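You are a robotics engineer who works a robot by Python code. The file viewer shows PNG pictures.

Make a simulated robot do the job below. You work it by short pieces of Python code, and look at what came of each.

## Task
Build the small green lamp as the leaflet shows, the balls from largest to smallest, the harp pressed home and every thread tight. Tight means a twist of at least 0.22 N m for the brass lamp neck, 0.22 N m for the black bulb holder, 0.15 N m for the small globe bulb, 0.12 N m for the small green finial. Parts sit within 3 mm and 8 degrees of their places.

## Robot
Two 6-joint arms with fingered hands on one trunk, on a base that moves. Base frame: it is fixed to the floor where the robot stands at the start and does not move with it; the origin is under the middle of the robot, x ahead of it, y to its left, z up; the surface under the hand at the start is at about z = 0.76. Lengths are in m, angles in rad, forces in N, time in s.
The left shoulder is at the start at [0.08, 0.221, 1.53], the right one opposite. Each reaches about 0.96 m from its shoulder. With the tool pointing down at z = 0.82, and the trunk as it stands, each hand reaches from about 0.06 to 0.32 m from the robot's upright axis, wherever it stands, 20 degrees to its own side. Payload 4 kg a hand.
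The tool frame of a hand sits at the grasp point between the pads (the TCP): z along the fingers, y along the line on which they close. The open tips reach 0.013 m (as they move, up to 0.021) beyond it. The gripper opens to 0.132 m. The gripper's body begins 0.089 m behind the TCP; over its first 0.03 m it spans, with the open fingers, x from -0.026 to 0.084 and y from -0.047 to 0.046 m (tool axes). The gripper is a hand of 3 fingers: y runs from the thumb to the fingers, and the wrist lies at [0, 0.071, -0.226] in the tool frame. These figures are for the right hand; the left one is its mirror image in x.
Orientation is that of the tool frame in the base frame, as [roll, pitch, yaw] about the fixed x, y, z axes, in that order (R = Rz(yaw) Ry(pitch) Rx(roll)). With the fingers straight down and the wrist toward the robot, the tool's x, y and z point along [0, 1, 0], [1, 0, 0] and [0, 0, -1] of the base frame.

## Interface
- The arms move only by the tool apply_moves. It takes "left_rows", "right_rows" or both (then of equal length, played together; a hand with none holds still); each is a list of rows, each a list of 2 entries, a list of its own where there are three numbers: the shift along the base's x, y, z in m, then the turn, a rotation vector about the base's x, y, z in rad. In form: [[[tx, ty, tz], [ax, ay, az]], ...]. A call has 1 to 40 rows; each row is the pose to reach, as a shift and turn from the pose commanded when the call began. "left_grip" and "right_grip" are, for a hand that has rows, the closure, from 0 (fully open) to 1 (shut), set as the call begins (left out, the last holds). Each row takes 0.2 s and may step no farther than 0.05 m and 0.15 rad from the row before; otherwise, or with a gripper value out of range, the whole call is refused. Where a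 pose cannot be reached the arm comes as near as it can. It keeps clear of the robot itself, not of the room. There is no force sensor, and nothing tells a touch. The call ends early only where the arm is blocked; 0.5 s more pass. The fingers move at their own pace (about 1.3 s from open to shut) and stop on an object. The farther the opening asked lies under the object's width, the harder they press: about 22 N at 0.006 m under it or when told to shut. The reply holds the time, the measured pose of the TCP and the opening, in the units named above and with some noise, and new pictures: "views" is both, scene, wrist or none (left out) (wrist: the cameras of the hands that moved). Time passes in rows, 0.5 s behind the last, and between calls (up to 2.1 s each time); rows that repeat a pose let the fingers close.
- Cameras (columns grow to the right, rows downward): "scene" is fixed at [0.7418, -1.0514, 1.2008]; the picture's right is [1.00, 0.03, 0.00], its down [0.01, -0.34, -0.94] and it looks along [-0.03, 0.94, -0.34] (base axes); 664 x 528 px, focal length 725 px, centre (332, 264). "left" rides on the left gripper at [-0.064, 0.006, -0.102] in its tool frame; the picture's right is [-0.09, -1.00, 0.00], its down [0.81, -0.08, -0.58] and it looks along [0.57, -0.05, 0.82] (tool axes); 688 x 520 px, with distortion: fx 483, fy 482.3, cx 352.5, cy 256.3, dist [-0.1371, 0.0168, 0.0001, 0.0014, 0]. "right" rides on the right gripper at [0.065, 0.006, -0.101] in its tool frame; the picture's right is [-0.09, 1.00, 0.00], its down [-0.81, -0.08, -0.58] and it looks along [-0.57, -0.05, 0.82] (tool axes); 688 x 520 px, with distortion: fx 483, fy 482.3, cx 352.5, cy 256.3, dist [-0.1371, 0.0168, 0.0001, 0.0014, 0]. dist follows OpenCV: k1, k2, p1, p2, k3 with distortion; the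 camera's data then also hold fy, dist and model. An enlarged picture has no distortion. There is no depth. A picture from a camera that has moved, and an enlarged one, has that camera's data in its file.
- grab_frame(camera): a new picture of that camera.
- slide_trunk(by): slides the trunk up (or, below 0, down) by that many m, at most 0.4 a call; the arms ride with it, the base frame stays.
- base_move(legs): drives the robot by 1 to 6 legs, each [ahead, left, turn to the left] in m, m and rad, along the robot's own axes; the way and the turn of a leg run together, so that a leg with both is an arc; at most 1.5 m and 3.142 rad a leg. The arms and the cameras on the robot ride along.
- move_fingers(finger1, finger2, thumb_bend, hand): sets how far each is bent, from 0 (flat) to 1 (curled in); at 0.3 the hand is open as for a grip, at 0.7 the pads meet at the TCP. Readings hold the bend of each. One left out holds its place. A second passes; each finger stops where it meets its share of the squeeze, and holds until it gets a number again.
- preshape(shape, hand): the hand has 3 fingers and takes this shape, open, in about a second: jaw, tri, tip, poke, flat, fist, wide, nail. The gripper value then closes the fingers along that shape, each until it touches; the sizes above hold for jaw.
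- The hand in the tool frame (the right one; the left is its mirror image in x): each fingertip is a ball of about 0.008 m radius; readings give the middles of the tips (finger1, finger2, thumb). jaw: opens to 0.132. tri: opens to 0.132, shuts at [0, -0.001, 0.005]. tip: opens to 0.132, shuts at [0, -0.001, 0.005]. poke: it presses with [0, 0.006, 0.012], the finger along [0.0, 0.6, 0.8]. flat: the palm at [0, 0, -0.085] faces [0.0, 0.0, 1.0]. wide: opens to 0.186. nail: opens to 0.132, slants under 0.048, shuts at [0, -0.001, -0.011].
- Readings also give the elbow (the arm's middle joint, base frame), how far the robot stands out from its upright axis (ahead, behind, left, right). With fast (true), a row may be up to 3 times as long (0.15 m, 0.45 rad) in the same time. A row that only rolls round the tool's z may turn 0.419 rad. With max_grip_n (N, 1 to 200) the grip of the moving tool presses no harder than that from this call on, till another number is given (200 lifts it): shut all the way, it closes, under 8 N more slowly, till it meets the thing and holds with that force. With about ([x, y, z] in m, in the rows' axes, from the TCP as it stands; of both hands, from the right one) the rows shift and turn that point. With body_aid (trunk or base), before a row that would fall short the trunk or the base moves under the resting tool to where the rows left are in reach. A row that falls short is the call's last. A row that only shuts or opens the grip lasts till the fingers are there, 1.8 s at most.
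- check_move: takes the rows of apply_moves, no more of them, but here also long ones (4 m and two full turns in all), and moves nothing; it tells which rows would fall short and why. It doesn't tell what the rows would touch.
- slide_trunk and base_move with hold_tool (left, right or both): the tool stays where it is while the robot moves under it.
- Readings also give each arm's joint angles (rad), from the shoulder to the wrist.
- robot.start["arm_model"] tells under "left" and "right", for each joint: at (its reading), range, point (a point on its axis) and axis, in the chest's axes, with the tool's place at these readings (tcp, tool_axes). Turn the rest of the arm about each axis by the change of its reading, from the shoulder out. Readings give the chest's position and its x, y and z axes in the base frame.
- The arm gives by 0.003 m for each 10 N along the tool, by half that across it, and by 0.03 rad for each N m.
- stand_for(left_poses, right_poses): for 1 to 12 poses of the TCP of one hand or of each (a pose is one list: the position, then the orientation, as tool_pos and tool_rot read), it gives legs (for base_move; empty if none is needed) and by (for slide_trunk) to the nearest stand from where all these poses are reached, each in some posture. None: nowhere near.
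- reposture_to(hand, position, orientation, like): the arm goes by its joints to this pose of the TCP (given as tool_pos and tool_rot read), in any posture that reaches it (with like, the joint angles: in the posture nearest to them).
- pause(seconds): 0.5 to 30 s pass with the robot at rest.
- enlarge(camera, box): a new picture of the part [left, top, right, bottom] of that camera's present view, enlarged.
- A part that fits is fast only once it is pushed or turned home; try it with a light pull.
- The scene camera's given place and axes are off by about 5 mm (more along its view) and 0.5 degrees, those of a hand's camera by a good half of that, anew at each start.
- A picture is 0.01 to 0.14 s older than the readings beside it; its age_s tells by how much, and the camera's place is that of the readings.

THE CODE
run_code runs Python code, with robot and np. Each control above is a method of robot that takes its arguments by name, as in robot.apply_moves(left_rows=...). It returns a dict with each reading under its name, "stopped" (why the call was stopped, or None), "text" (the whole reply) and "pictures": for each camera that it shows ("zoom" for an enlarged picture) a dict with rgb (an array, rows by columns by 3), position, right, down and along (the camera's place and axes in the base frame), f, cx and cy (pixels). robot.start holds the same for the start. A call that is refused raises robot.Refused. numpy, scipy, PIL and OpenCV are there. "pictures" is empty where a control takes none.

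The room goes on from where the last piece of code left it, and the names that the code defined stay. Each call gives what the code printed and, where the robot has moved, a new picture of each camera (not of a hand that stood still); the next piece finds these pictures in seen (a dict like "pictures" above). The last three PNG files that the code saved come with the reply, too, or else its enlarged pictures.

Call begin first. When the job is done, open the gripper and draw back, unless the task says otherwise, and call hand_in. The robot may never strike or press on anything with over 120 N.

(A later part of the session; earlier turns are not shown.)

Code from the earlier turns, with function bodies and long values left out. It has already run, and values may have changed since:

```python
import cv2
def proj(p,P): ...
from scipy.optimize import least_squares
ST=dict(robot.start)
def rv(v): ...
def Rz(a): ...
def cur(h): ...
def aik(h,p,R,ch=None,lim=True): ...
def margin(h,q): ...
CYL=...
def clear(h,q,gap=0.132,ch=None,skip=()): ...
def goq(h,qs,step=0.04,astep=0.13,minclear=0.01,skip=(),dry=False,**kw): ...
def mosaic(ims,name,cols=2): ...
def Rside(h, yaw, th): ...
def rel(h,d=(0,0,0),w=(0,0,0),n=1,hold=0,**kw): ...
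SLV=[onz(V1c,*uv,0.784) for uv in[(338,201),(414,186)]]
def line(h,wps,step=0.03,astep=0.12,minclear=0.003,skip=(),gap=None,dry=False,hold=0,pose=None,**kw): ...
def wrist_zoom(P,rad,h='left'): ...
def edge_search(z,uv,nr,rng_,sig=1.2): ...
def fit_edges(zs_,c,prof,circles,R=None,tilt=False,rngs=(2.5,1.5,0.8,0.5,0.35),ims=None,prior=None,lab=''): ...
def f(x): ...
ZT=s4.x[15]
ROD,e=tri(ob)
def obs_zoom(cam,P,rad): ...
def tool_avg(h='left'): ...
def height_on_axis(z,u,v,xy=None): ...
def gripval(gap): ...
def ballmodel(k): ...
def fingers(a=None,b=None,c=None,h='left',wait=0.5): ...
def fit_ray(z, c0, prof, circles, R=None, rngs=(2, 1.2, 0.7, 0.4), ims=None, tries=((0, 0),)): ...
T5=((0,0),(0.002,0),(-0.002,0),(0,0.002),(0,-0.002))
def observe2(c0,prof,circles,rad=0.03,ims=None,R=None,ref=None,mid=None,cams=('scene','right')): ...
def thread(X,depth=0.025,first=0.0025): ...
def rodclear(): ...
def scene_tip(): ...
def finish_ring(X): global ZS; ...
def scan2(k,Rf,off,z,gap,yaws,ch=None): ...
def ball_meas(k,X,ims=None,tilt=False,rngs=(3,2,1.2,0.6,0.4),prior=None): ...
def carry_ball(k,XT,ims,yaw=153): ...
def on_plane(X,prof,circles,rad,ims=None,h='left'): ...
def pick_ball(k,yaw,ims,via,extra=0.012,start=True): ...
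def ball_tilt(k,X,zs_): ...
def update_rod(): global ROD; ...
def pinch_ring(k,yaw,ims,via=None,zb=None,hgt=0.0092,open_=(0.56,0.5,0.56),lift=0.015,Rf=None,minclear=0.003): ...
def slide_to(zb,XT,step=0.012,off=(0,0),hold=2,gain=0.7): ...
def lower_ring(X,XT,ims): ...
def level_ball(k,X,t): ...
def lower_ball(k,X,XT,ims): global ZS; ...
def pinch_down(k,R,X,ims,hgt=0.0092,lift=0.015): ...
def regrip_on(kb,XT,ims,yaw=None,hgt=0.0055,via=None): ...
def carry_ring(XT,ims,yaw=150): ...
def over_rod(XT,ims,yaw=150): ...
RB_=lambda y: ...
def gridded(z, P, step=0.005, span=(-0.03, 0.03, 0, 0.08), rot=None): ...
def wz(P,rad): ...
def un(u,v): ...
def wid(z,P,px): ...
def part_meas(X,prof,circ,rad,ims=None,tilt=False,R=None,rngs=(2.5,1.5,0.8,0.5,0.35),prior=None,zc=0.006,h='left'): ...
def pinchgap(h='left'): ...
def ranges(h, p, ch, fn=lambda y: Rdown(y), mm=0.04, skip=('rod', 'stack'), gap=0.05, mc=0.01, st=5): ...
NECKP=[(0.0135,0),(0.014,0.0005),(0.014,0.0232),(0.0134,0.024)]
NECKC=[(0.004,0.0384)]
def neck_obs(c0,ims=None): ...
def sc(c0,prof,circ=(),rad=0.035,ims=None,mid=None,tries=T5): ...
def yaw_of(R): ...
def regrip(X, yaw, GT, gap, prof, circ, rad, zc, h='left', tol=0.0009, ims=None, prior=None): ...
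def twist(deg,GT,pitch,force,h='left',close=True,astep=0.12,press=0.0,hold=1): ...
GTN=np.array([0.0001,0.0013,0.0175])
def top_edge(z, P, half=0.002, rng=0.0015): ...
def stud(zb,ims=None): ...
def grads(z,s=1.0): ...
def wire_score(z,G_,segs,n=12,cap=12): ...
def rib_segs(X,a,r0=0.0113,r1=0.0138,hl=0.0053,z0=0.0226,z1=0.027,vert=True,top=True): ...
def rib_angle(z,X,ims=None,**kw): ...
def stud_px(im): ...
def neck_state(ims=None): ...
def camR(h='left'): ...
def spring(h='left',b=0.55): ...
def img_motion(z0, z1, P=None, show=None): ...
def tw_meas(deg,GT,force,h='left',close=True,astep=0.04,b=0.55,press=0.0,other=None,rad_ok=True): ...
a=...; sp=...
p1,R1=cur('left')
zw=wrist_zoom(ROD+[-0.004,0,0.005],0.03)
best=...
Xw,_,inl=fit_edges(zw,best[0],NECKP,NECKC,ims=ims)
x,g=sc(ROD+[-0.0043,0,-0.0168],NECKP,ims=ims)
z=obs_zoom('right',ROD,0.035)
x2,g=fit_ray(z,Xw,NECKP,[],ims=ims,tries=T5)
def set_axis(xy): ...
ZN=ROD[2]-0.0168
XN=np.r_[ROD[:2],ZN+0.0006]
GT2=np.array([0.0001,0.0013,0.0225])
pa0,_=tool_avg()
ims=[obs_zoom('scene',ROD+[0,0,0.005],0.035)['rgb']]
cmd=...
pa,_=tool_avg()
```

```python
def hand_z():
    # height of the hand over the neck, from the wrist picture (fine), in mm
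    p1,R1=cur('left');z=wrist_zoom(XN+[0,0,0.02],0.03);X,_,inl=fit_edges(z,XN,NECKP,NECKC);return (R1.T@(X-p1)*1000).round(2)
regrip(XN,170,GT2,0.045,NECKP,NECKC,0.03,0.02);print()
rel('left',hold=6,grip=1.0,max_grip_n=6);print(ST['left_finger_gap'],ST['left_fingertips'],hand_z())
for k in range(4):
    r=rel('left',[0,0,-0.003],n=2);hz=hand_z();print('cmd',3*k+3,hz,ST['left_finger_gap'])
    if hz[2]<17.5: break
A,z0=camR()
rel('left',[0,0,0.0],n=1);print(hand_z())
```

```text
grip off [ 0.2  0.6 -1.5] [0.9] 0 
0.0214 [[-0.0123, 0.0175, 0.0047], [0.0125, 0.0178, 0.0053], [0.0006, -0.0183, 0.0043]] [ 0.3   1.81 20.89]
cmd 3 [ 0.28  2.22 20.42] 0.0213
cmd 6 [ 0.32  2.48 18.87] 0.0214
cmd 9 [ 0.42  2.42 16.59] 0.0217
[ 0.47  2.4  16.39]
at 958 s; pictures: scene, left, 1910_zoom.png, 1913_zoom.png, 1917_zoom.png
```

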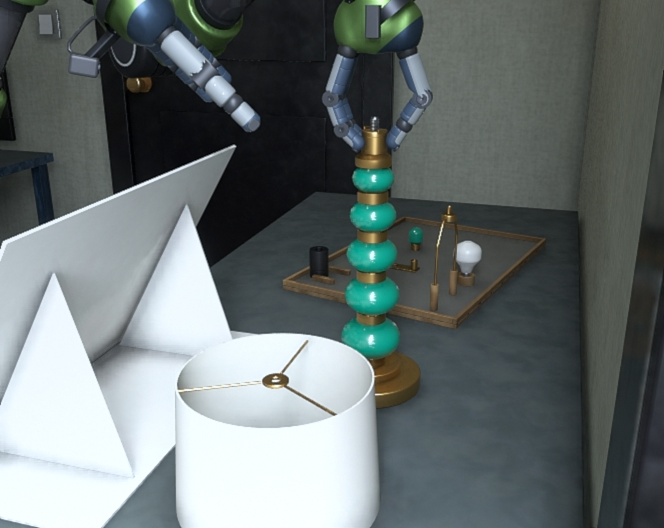

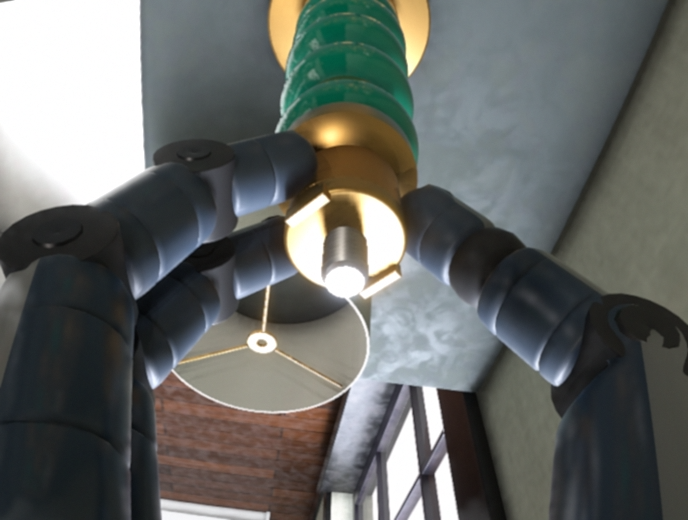

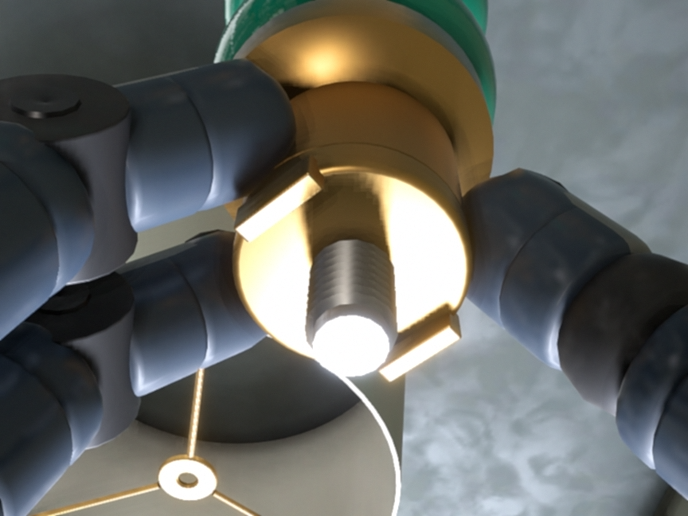

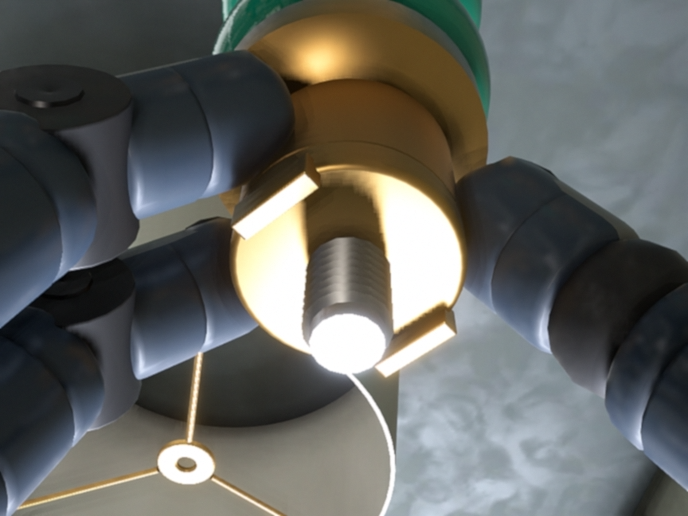

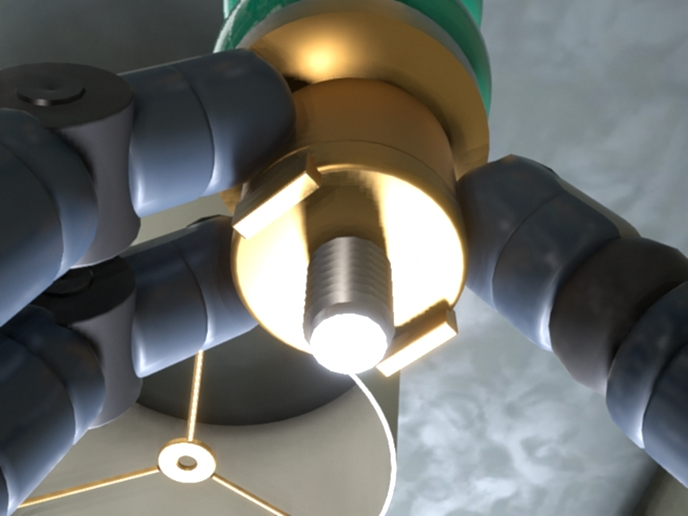

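```python
rel('left',[0,0,0.0046],n=2)
def neck_state(ims=None,h='left'):
    z=obs_zoom('scene',ROD+[0,0,0.005],0.035);x,g=fit_ray(z,np.r_[ROD[:2],ZN],NECKP,[],tries=T5);a,s=rib_angle(z,x,ims)
    uv=proj(z,x+[0,0.004,0.0384]);gI=cv2.GaussianBlur(z['rgb'].astype(np.float32),(0,0),0.8)[int(uv[1])-12:int(uv[1])+25,int(uv[0])-12:int(uv[0])+12].mean((1,2));d=np.diff(gI);k=int(np.argmax(d>4))
    while d[k+1]>d[k]: k+=1
    v=int(uv[1])-12+k+0.5*(d[k-1]-d[k+1])/(d[k-1]-2*d[k]+d[k+1]);zt=height_on_axis(z,uv[0],v,ROD[:2]+[0,0.004])
    print('neck dx %.2f stud top %.3f rib %.1f (%.2f)'%((x[0]-ROD[0])*1000,(zt-ROD[2])*1000,a[0],s));return a[0],zt,x
ims=[]
for F in(6,6,11):
    regrip(XN,200,GTN,0.045,NECKP,NECKC,0.03,0.02);print()
    T=tw_meas(25,GTN,F);a,zt,x=neck_state(ims)
mosaic(ims[-2:],'m1.png',2)
```

```text
grip off [-0.8 -0.2  0.6] [0.86] 0 
spring [-0.0006  0.     -0.0023] later [ 0.0001 -0.     -0.0015] -> 0.08 / 0.05 Nm gap 0.0206
neck dx -0.10 stud top 21.392 rib 124.0 (0.49)
grip off [-0.7  0.1  0.2] [0.79] 1 
spring [-0.0002  0.0006 -0.0022] later [ 0.0005  0.0008 -0.0008] -> 0.07 / 0.03 Nm gap 0.0213
neck dx -0.12 stud top 21.393 rib 123.8 (0.49)
grip off [-0.2  0.3 -0.2] [0.86] 1 
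spring [-0.0024 -0.0004 -0.0025] later [-0.0017 -0.0005 -0.0018] -> 0.08 / 0.06 Nm gap 0.0196
neck dx -0.12 stud top 21.393 rib 123.8 (0.49)
at 987 s; pictures: scene, left, m1.png
```

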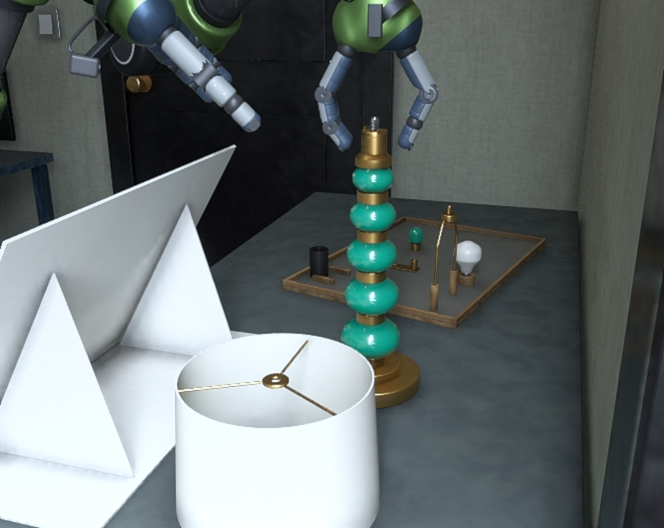

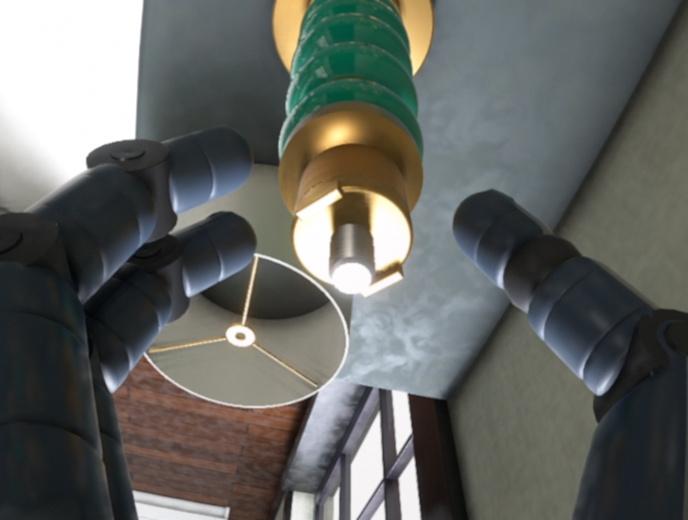

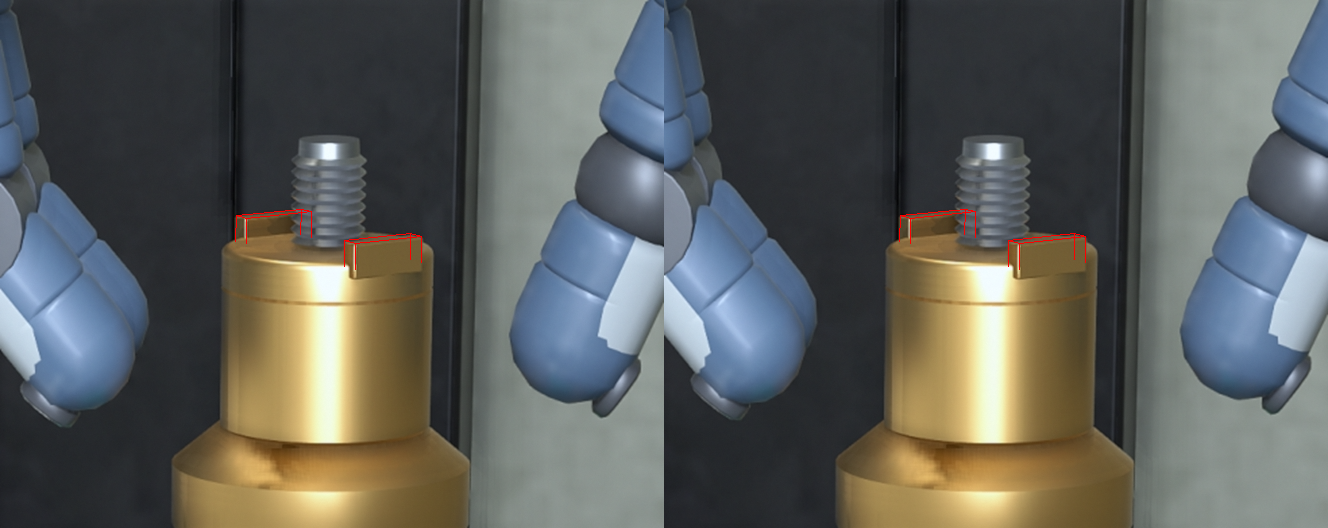

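```python
ims=[]
for F,deg,st in((11,12,0.008),(11,30,0.13),(11,4,0.003)):
    regrip(XN,200,GTN,0.045,NECKP,NECKC,0.03,0.02);print()
    T=tw_meas(deg,GTN,F,astep=st);a,zt,x=neck_state(ims)
```

```text
grip off [-0.4  0.1 -1.2] [0.87] 1 
spring [-0.0004 -0.0014 -0.0075] later [-0.0001 -0.0014 -0.0061] -> 0.25 / 0.20 Nm gap 0.0203
neck dx -0.16 stud top 21.393 rib 123.8 (0.49)
grip off [0.  0.4 1.2] [0.82] 0 
spring [-0.0014 -0.0013 -0.0052] later [-0.0006 -0.001  -0.0035] -> 0.17 / 0.12 Nm gap 0.0196
neck dx -0.15 stud top 21.392 rib 123.8 (0.49)
grip off [0.3 0.3 1.4] [0.82] 2 
spring [-0.0025 -0.0005 -0.0059] later [-0.0027 -0.001  -0.005 ] -> 0.20 / 0.17 Nm gap 0.0204
neck dx -0.16 stud top 21.392 rib 123.8 (0.50)
at 1020 s; pictures: scene, left, 1995_zoom.png, 1998_zoom.png, 2007_zoom.png
```

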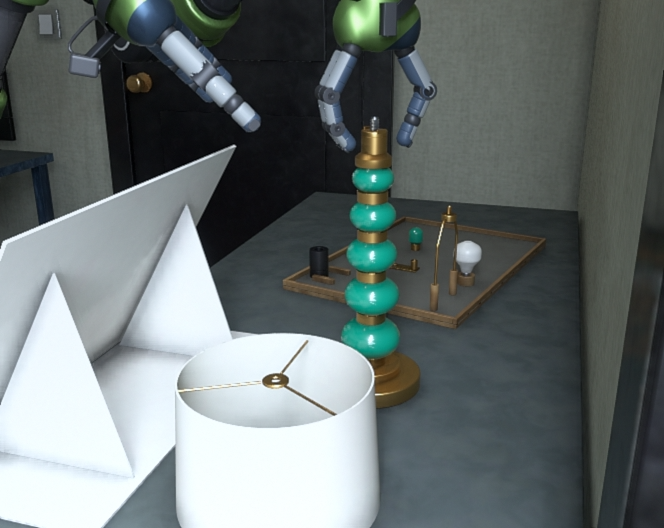

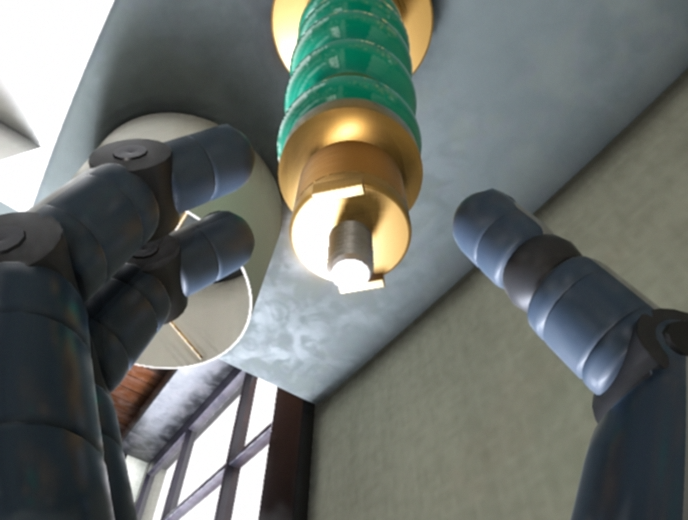

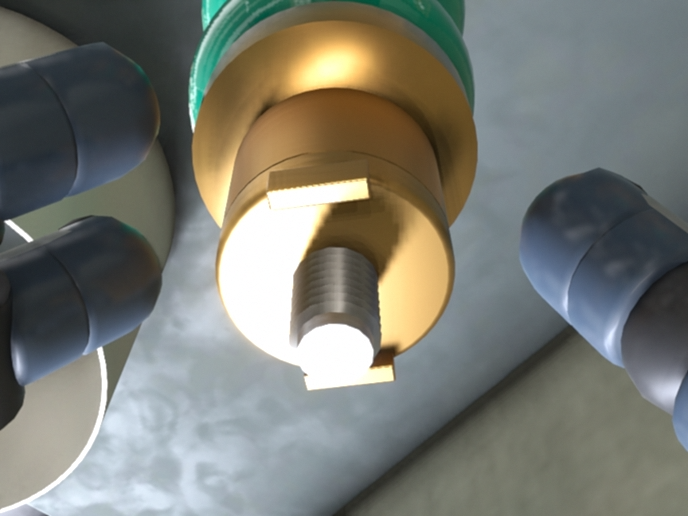

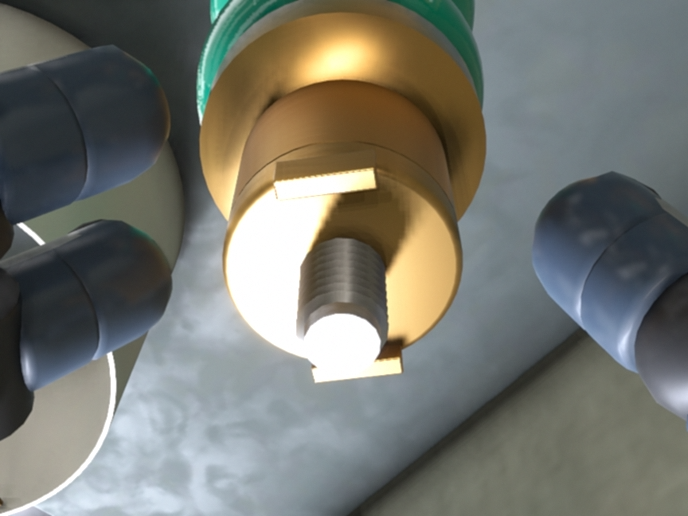

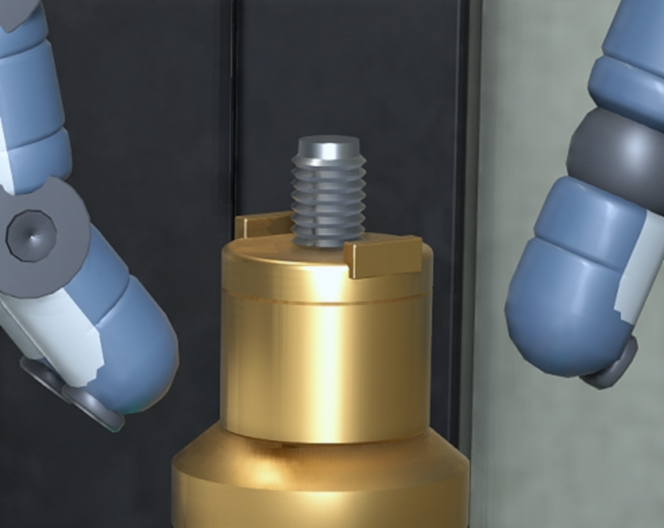

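```python
ims=[]
for F,deg,st in((16,10,0.007),(200,8,0.006)):
    regrip(XN,200,GTN,0.045,NECKP,NECKC,0.03,0.02);print()
    T=tw_meas(deg,GTN,F,astep=st);a,zt,x=neck_state(ims)
    if T>0.4 or abs(x[0]-ROD[0])>0.001: break
mosaic(ims[-2:],'m1.png',2)
```

```text
grip off [ 0.   0.2 -1.1] [0.85] 1 
spring [-0.0014  0.0003 -0.0084] later [-0.0008  0.0003 -0.0071] -> 0.28 / 0.24 Nm gap 0.0206
neck dx -0.15 stud top 21.390 rib 123.8 (0.49)
grip off [-0.2  0.2  0.1] [0.81] 1 
spring [ 0.0015  0.0017 -0.0124] later [ 0.0007  0.0021 -0.0101] -> 0.41 / 0.34 Nm gap 0.0199
neck dx -0.14 stud top 21.387 rib 123.7 (0.49)
at 1044 s; pictures: scene, left, m1.png
```

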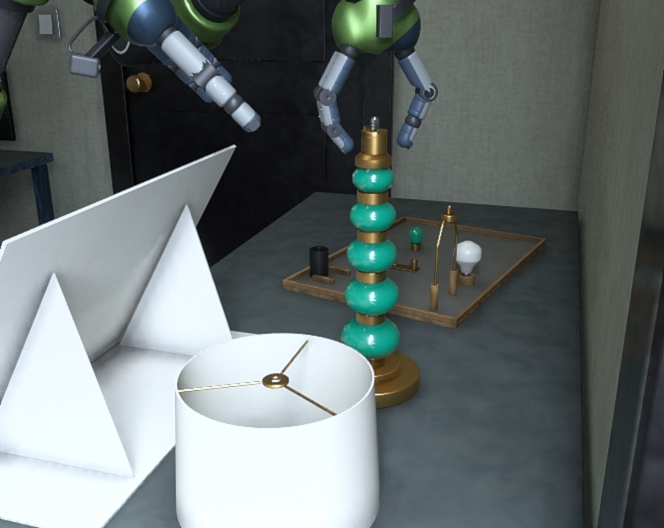

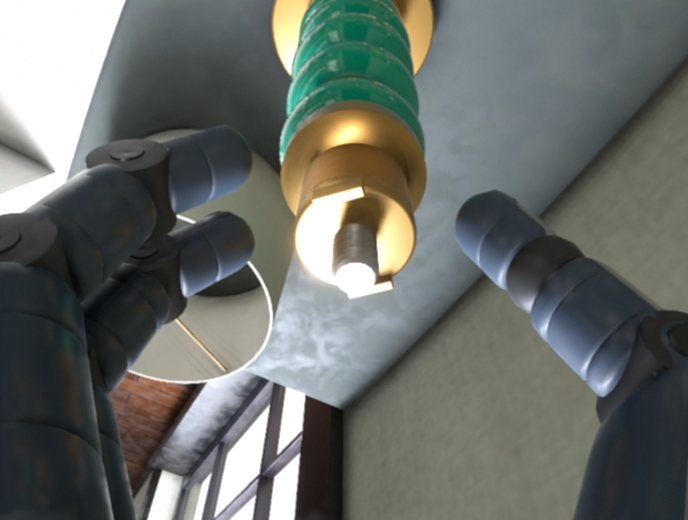

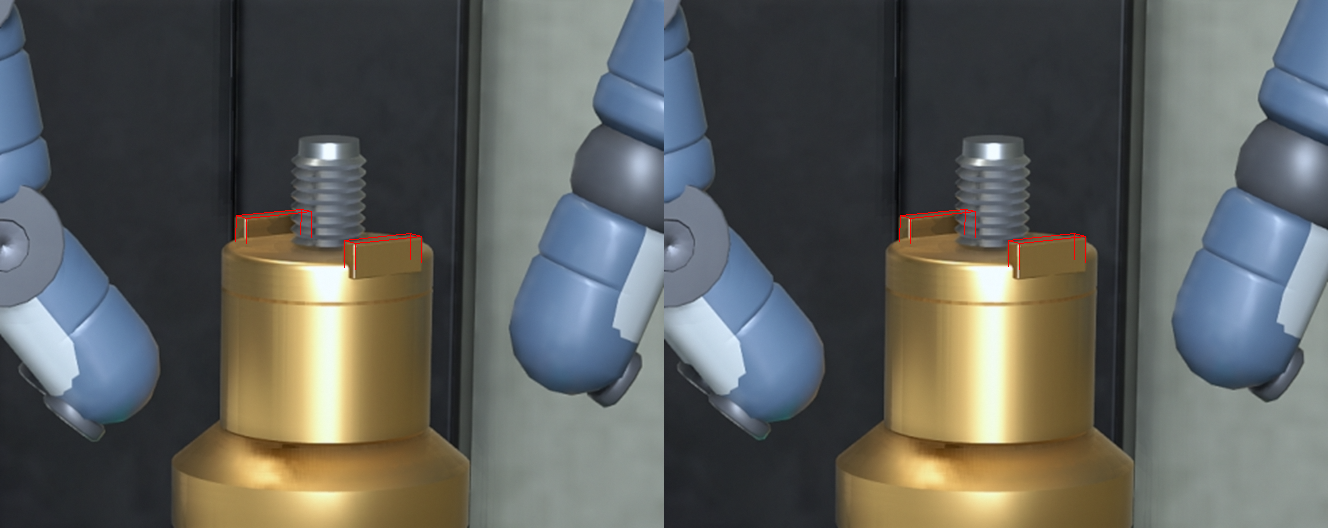

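```python
RIB=123.8;ZN=ROD[2]+0.02139-0.0384
CYL['rod'][3]=ZN+0.0385;CYL['neck']=[ROD[0],ROD[1],0.015,ZN+0.027];CYL['stack'][3]=ZN
def set_axis(xy):
    ROD[:2]=xy
    for kk in('rod','base','base2','stack','neck','holderL','bulbL'):
        if kk in CYL: CYL[kk][:2]=ROD[:2]
rel('left',[0,0,0.06],n=4)
PH2=np.arcsin(12.2/96)
def Rp2(yaw,th): return Rside('left',np.radians(yaw),th)@Rz(-PH2)
PS=np.array([-0.0061,0.002,0.005])
SC=np.r_[(SLV[0][:2]+SLV[1][:2])/2,ZT+0.012]
for th in(-0.6,-0.3,0,0.3,0.6):
    for nm,P,ys,sk in(('tray',SC,(153.7,333.7),('saddle1','saddle2','table')),('lamp',np.r_[ROD[:2],ZN+0.036],(213.8,33.8),('rod','neck'))):
        for y in ys:
            R=Rp2(y,th)
            for q in aik('left',P-R@PS,R):
                if q[5]<0: print(th,nm,y,q.round(2),clear('left',q,0.1,skip=sk),round(margin('left',q),2))
```

```text
-0.6 lamp 33.8 [-0.26  0.66  0.    1.48  0.93 -1.73  1.4 ] (0.023, 'stack') 0.27
-0.3 tray 153.7 [ 0.08  0.24  0.    1.35 -0.18 -0.83  2.97] (0.033, 'rim') 0.03
-0.3 lamp 33.8 [-0.3   0.85  0.    1.23  0.84 -1.89  1.55] (0.029, 'stack') 0.12
0 tray 153.7 [ 0.22  0.3   0.    1.31  0.21 -0.94  2.82] (0.037, 'rim') 0.19
0 lamp 213.8 [-0.54  1.06  0.    0.85 -0.72 -1.81 -1.82] (0.034, 'stack') 0.19
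0 lamp 33.8 [-0.34  1.09  0.    0.8   0.74 -1.96  1.61] (0.034, 'stack') 0.05
0.3 tray 153.7 [ 0.34  0.4   0.    1.15  0.54 -1.05  2.71] (0.038, 'fin') 0.29
0.3 tray 333.7 [ 0.07  0.79  0.    0.48 -0.32 -1.91 -0.02] (0.04, 'bulb') 0.1
0.3 lamp 213.8 [-0.52  0.83  0.    1.3  -0.66 -1.75 -1.76] (0.034, 'stack') 0.25
0.6 tray 153.7 [ 0.44  0.55  0.    0.84  0.83 -1.12  2.6 ] (0.007, 'fin') 0.4
0.6 tray 333.7 [-0.03  0.8   0.    0.38 -0.49 -1.85  0.24] (0.024, 'harp') 0.16
0.6 lamp 213.8 [-0.5   0.64  0.    1.58 -0.59 -1.6  -1.62] (0.035, 'stack') 0.41
at 1045 s; pictures: scene, left
```

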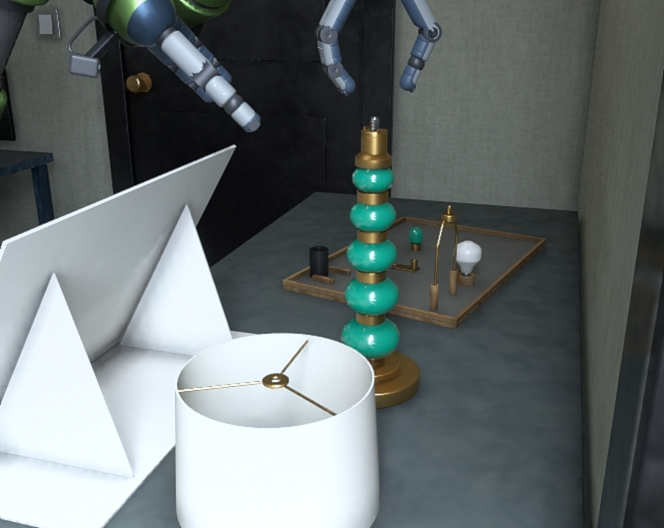

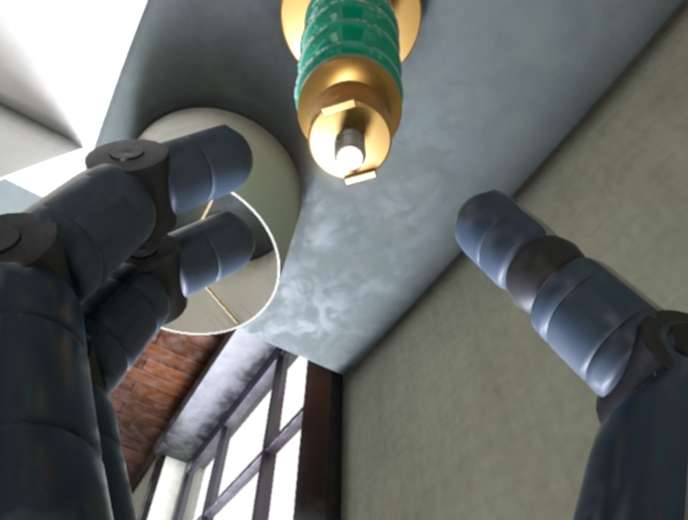

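```python
th=0.45
def qof(P,R,br=lambda q:q[5]<0): 
    s=[q for q in aik('left',P,R) if br(q)];return s[0] if s else None
for P,y in((SC,333.7),(SC+[0,0,0.05],333.7),(SC+[0,0,0.09],333.7),(SC+[0,0,0.05],300),(SC+[0,0,0.08],270),(SC+[0,0,0.1],240),(SC+[-0.02,-0.05,0.25],214),(np.r_[ROD[:2]+[0.02,0.15],1.11],214),(np.r_[ROD[:2],1.10],214)):
    R=Rp2(y,th);q=qof(P-R@PS,R);print(y,None if q is None else (q.round(2),clear('left',q,0.1,skip=('saddle1','saddle2','table')),round(margin('left',q),2)))
```

```text
333.7 (array([ 0.02,  0.77,  0.  ,  0.48, -0.41, -1.9 ,  0.1 ]), (0.038, 'harp'), np.float64(0.11))
333.7 None
333.7 None
300 (array([-0.  ,  0.44,  0.  ,  1.2 , -0.73, -1.91, -0.63]), (0.047, 'bulb'), np.float64(0.09))
270 (array([ 0.04,  0.29,  0.  ,  1.51, -0.75, -1.65, -1.16]), (0.06, 'fin'), np.float64(0.36))
240 (array([ 0.14,  0.21,  0.  ,  1.68, -0.53, -1.35, -1.69]), (0.07, 'fin'), np.float64(0.66))
214 (array([ 0.13,  0.34,  0.  ,  1.98, -0.24, -1.59, -2.2 ]), (0.165, 'harp'), np.float64(0.42))
214 (array([-0.27,  0.61,  0.  ,  1.81, -0.51, -1.79, -1.97]), (0.094, 'neck'), np.float64(0.22))
214 (array([-0.51,  0.76,  0.  ,  1.47, -0.63, -1.72, -1.72]), (0.044, 'neck'), np.float64(0.28))
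at 1045 s; pictures: none, as the robot has not moved
```

```python
th=0.45
for P,y in((SC-[0,0,0.003],333.7),(SC+[0,0,0.008],333.7),(SC+[0,0,0.015],333.7),(SC+[0,0,0.02],320),(SC+[0,0,0.03],305),(SC+[0,0,0.05],290)):
    R=Rp2(y,th);q=qof(P-R@PS,R);print(y,None if q is None else (q.round(2),clear('left',q,0.1,skip=('saddle1','saddle2','table')),round(margin('left',q),2)))
R=Rp2(214,th);q1=qof(np.r_[ROD[:2]+[0.02,0.15],1.13]-R@PS,R);q2=qof(SC+[0,0,0.2]-R@PS,R);R=Rp2(285,th);q3=qof(SC+[0,0,0.055]-R@PS,R)
goq('left',[q1,q2,q3],grip=gripval(0.11))
ims=[];z=wrist_zoom(SC,0.055);ims.append(np.rot90(z['rgb'],2));mosaic(ims,'m1.png',1)
```

```text
333.7 (array([ 0.02,  0.78,  0.  ,  0.45, -0.41, -1.88,  0.11]), (0.036, 'harp'), np.float64(0.13))
333.7 (array([ 0.02,  0.74,  0.  ,  0.56, -0.42, -1.94,  0.07]), (0.04, 'bulb'), np.float64(0.06))
333.7 (array([ 0.02,  0.72,  0.  ,  0.62, -0.42, -1.98,  0.06]), (0.04, 'bulb'), np.float64(0.03))
320 (array([ 0.  ,  0.59,  0.  ,  0.87, -0.57, -1.98, -0.21]), (0.046, 'bulb'), np.float64(0.03))
305 (array([-0.  ,  0.48,  0.  ,  1.09, -0.69, -1.91, -0.5 ]), (0.047, 'bulb'), np.float64(0.1))
290 (array([ 0.  ,  0.38,  0.  ,  1.29, -0.76, -1.81, -0.79]), (0.05, 'bulb'), np.float64(0.19))
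rows 25 clear (0.046, 'rod') margin 0.183
left pos [0.8153 0.1435 0.8385] rot [ 3.076 -0.448  0.406] gap 0.1092 q [ 0.01   0.356  0.     1.346 -0.766 -1.765 -0.869] t 1051.2
at 1051 s; pictures: scene, left, m1.png
```

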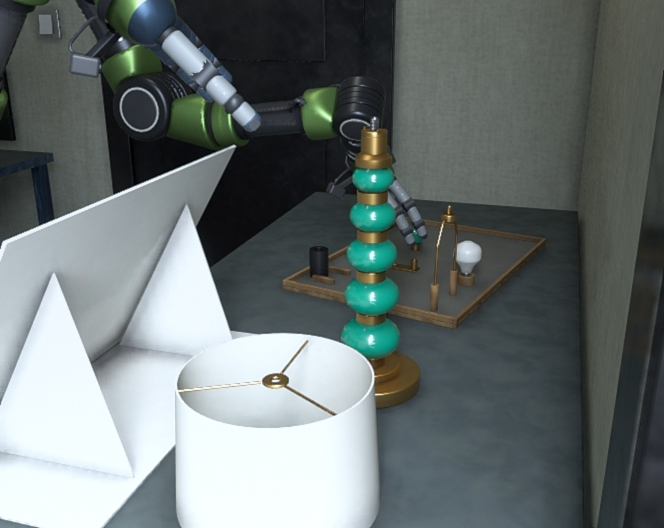

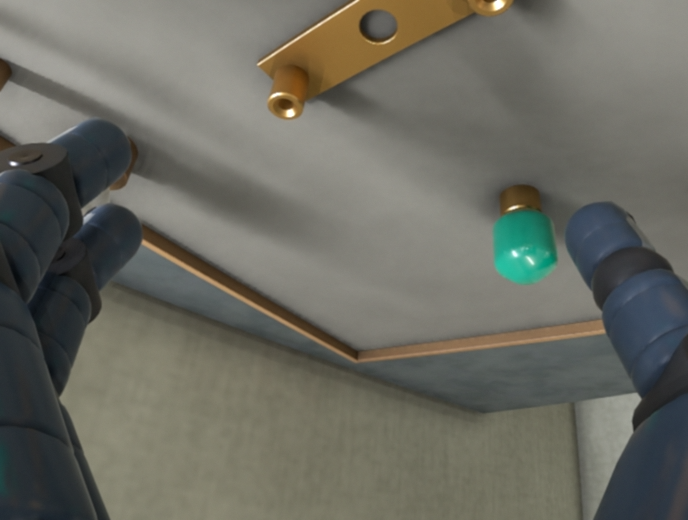

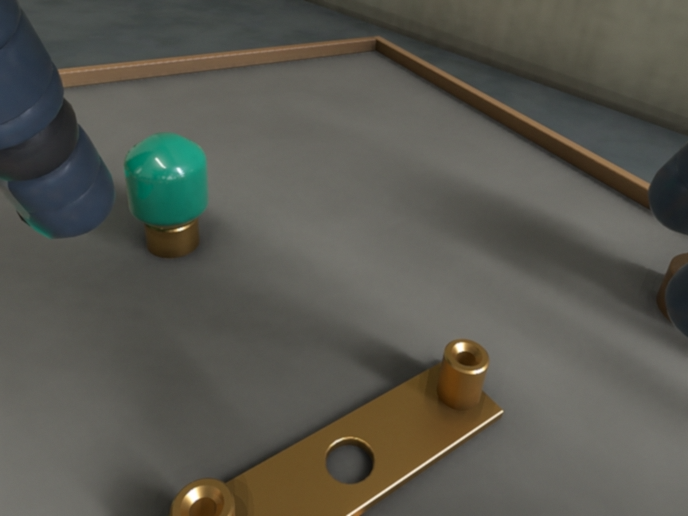

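```python
R=Rp2(312,th);line('left',[(SC+[0,0,0.024]-R@PS,R)],step=0.015,hold=2)
def saddle_model(D,cam):
    # points and tangents in the saddle's frame; cam is the camera's place in that frame
    L,W,t,s,rs,zt,rh=D;P=[];T=[]
    def sg(a,b,n):
        a,b=np.array(a,float),np.array(b,float)
        for f in np.linspace(0.05,0.95,n): P.append(a+(b-a)*f);T.append((b-a)/np.linalg.norm(b-a))
    def ci(c,r,n):
        for a in np.linspace(0,2*np.pi,n,endpoint=False): P.append(np.array(c)+r*np.array([np.cos(a),np.sin(a),0]));T.append([-np.sin(a),np.cos(a),0])
    near=np.sign(cam[1])
    sg([-L/2,near*W/2,t],[L/2,near*W/2,t],24);sg([-s+0.01,-near*W/2,t],[s-0.01,-near*W/2,t],20)
    for k in(1,-1):
        sg([k*L/2,near*W/2,t],[k*L/2,0,t],4);ci([k*s,0,zt],rs-0.0003,20)
        d=cam[:2]-[k*s,0];d=d/np.linalg.norm(d);n=np.array([-d[1],d[0]])
        for j in(1,-1): sg(np.r_[[k*s,0]+j*rs*n,t+0.001],np.r_[[k*s,0]+j*rs*n,zt-0.001],7)
    ci([0,0,t],rh,20)
    return np.array(P),np.array(T)
def fit_wire(z,c,R0,model,D,free=(),tilt=False,zfix=False,rngs=(3,2,1.2,0.7,0.4),ims=None):
    D=np.array(D,float);free=list(free);x=np.r_[c,0,0,0,D[free]];c0=np.array(c,float)
    RR=lambda x:rv(x[3:6]*30)@R0
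    def DD(x): d=D.copy();d[free]=x[6:];return d
    for rg in rngs:
        cam=RR(x).T@(z['position']-x[:3]);P,T=model(DD(x),cam);W=x[:3]+P@RR(x).T;uv=proj(z,W);d=proj(z,W+1e-4*T@RR(x).T)-uv;d/=np.linalg.norm(d,axis=1)[:,None];N=np.c_[d[:,1],-d[:,0]]
        s_=((x[:3]-z['position'])@z['along'])/z['f']*1000;H_,W_=z['rgb'].shape[:2];ins=(uv[:,0]>5)&(uv[:,0]<W_-5)&(uv[:,1]>5)&(uv[:,1]<H_-5)
        e,w=edge_search(z,uv,N,max(2.5,rg/s_));w=np.clip(w/0.35,0,1)*ins
        def f(x):
            P,_=model(DD(x),cam);r=((proj(z,x[:3]+P@RR(x).T)-e)*N).sum(1)*s_*w
            return np.r_[r,x[3:5]*(3 if tilt else 1e6),(x[:3]-c0)*[10,10,1e5 if zfix else 10],(x[6:]-D[free])*30]
        x=least_squares(f,x,x_scale=0.001,loss='cauchy',f_scale=max(rg/6,0.08)).x
    P,_=model(DD(x),cam);uv=proj(z,x[:3]+P@RR(x).T);good=(np.abs(((uv-e)*N).sum(1))*s_<0.2)&(w>0.4)
    if ims is not None:
        im=z['rgb'].copy()
        for u_,g_ in zip(uv,good): cv2.circle(im,(int(u_[0]),int(u_[1])),1,(0,0,255) if g_ else (255,0,0),-1)
        ims.append(np.ascontiguousarray(np.rot90(im,2)) if np.array(z['down'])[2]>0 else im)
    return x[:3],RR(x),DD(x),round(float(good.mean()),2)
def az(v): return np.degrees(np.arctan2(v[1],v[0]))%360
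SD=[0.086,0.022,0.0025,0.036,0.0057,0.0175,0.006]
ims=[];z=wrist_zoom(SC,0.045)
Xs,Rs,D2,g=fit_wire(z,np.r_[SC[:2],ZT],Rz(np.radians(333.7)),saddle_model,SD,free=(0,1,3,4,5,6),zfix=True,ims=ims);print(Xs,az(Rs[:,0]),D2*1000,g)
mosaic(ims,'m1.png',1)
```

```text
line 4 clear (0.021, 'saddle1') margin 0.06 arms 0.271
[0.809  0.1403 0.7673] 333.58395680711595 [85.2768 22.0576  2.5    35.8464  6.144  17.1347  5.7275] 0.84
at 1053 s; pictures: scene, left, m1.png
```

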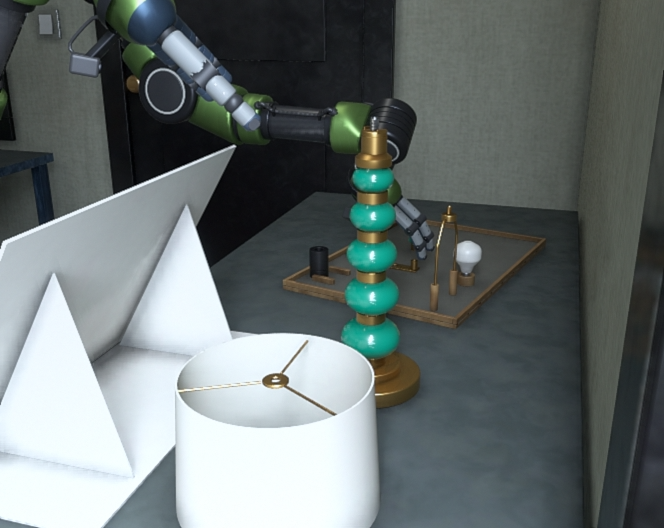

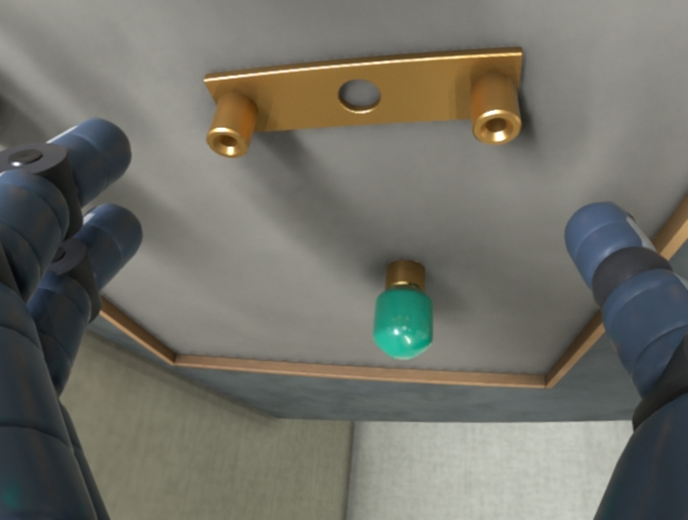

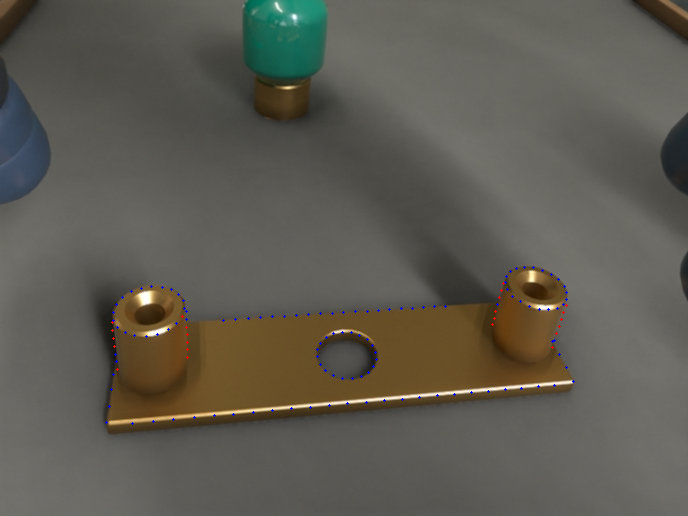

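```python
SD=[0.0853,0.022,0.0025,0.036,0.0059,0.0171,0.0057]
PS=np.array([-0.0061,0.0,0.005])
ya=az(Rs[:,0]);R=Rp2(ya,th);pc=Xs+[0,0,0.0115]
Ra=Rp2(325,th)
line('left',[(pc+[0,0,0.016]-Ra@PS,Ra),(pc+[0,0,0.008]-R@PS,R),(pc+[0,0,0.001]-R@PS,R)],step=0.008,astep=0.07,hold=2,skip=('saddle1','saddle2'),minclear=0.002,max_grip_n=10)
ims=[];z=wrist_zoom(Xs+[0,0,0.008],0.05)
Xs,Rs,_,g=fit_wire(z,Xs,Rs,saddle_model,SD,ims=ims);p1,R1=cur('left');print(Xs,az(Rs[:,0]),g,'in tool',R1.T@(Xs+[0,0,0.0115]-p1)*1000)
print('tips in saddle frame',[(Rs.T@(p1+R1@t-Xs)*1000).round(1) for t in ST['left_fingertips']])
mosaic(ims,'m1.png',1)
```

```text
line 8 clear (0.011, 'table') margin 0.04 arms 0.269
[0.8098 0.1404 0.7686] 333.462995098033 0.86 in tool [-6.3519 -0.6164  6.1352]
tips in saddle frame [array([62.6,  2.4, 13.2]), array([61.1, 23.8, 23.4]), array([-64.2,  -3.1,  11.9])]
at 1056 s; pictures: scene, left, m1.png
```

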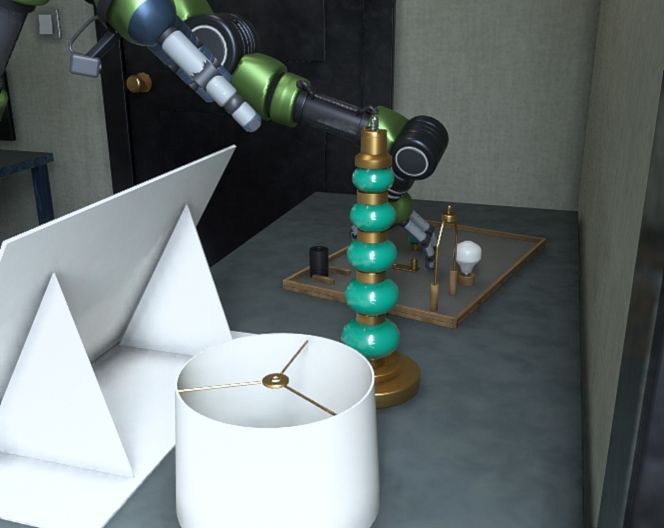

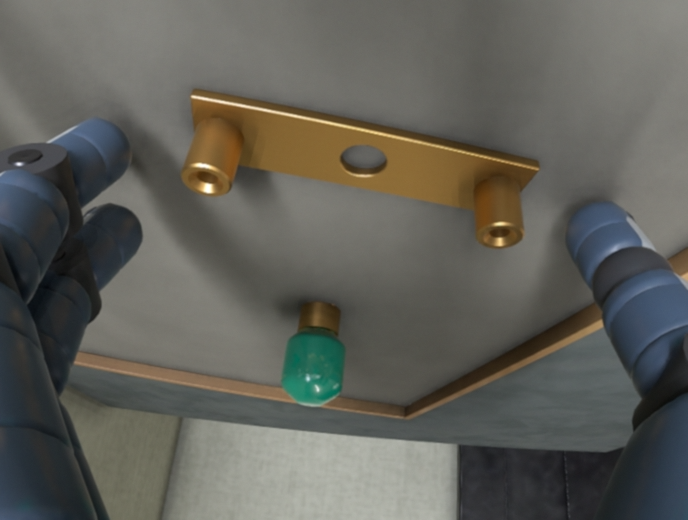

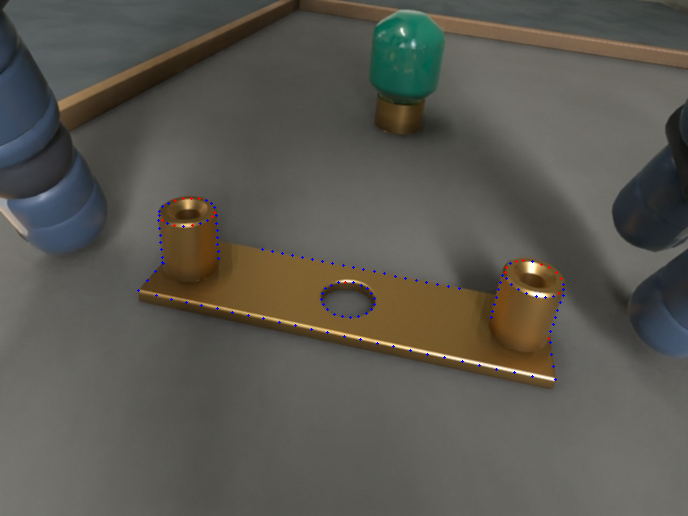

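```python
rel('left',[0,0,-0.0012],w=[0,0,-0.015],n=1,hold=2)
fingers(0.44,None,0.44)
z=wrist_zoom(Xs+[0,0,0.008],0.05);Xs,Rs,_,g=fit_wire(z,Xs,Rs,saddle_model,SD);p1,R1=cur('left');print('tips in saddle frame',[(Rs.T@(p1+R1@t-Xs)*1000).round(1) for t in ST['left_fingertips']],g)
fingers(0.50,None,0.485,wait=1.0)
ims=[];z=wrist_zoom(Xs+[0,0,0.008],0.05);Xs,Rs,_,g=fit_wire(z,Xs,Rs,saddle_model,SD,ims=ims,tilt=True);p1,R1=cur('left');print('tips in saddle frame',[(Rs.T@(p1+R1@t-Xs)*1000).round(1) for t in ST['left_fingertips']],g,Rs[:,2])
mosaic(ims,'m1.png',1)
```

```text
tips [[-12.6, 51.2, 5.4], [12.3, 63.4, 5.5], [0.0, -53.3, 4.3]] [0.44, 0.37, 0.43]
tips in saddle frame [array([51.5, -0.2, 11.4]), array([60.7, 23.4, 22.7]), array([-53.7,  -0.7,  12.7])] 0.86
tips [[-12.6, 51.2, 5.4], [12.3, 63.4, 5.5], [-0.4, -44.0, 3.5]] [0.44, 0.37, 0.49]
tips in saddle frame [array([48.1,  1.5,  9.4]), array([57.4, 24.7, 21.4]), array([-47.9,   3. ,   9.5])] 0.6 [0.0297 0.0064 0.9995]
at 1060 s; pictures: scene, left, m1.png
```

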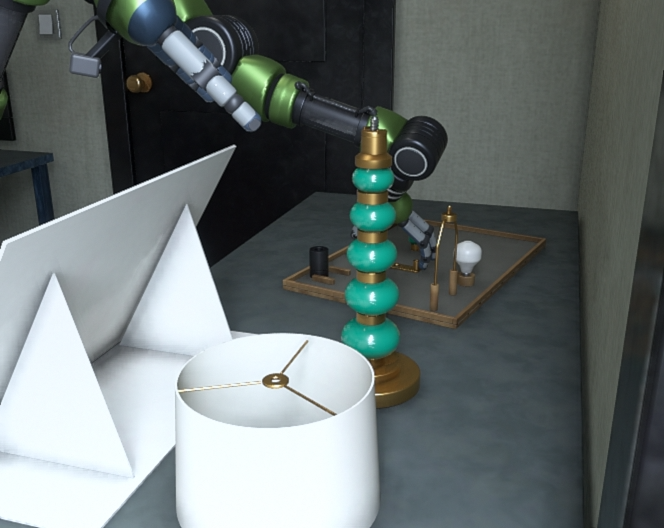

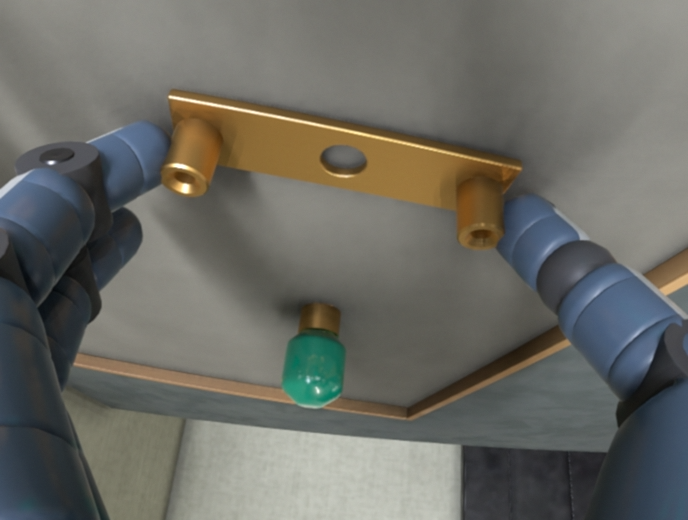

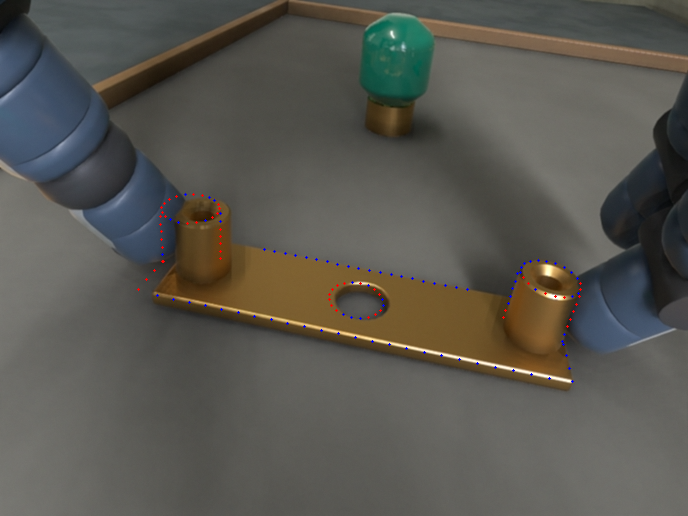

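```python
def sad_meas(Xs,Rs,ims=None,tilt=True,tries=(0,0.003,-0.003)):
    z=wrist_zoom(Xs+[0,0,0.008],0.05)
    b=max((fit_wire(z,Xs+Rs[:,0]*d,Rs,saddle_model,SD,tilt=tilt) for d in tries),key=lambda o:o[3])
    Xs,Rs,_,g=fit_wire(z,b[0],b[1],saddle_model,SD,tilt=tilt,ims=ims,rngs=(1.2,0.7,0.4));p1,R1=cur('left')
    print('saddle',Xs.round(4),'az %.1f'%az(Rs[:,0]),'up',Rs[:,2].round(3),g,'tips',[(Rs.T@(p1+R1@t-Xs)*1000).round(1).tolist() for t in ST['left_fingertips'][::2]])
    return Xs,Rs,R1.T@(Xs-p1),R1.T@Rs
Xs,Rs,XT,RT=sad_meas(np.r_[Xs[:2],ZT+0.0005],Rz(np.radians(333.5)))
for k in('saddle1','saddle2'): CYL.pop(k,None)
p1,R1=cur('left');pc=p1+R1@PS
Ra=Rz(np.radians(-8))@R1;Rb=Rz(np.radians(-25))@R1
line('left',[(p1+[0,0,0.006],R1),(pc+[0,0,0.012]-Ra@PS,Ra),(pc+[0,0,0.022]-Rb@PS,Rb)],step=0.004,astep=0.06,hold=1,skip=('table',))
p1,R1=cur('left');ims=[];Xs,Rs,XT,RT=sad_meas(p1+R1@XT,R1@RT,ims);print(pinchgap())
mosaic(ims,'m1.png',1)
```

```text
saddle [0.8135 0.14   0.7673] az 332.9 up [-0.004 -0.007  1.   ] 0.77 tips [[47.3, -0.1, 11.0], [-48.7, -1.3, 13.4]]
line 10 clear (0.038, 'bulb') margin 0.04 arms 0.270
saddle [0.813  0.1384 0.7906] az 308.5 up [0.037 0.015 0.999] 0.8 tips [[47.0, -1.5, 11.5], [-49.0, -1.5, 12.7]]
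0.09599734371325074
at 1063 s; pictures: scene, left, m1.png
```

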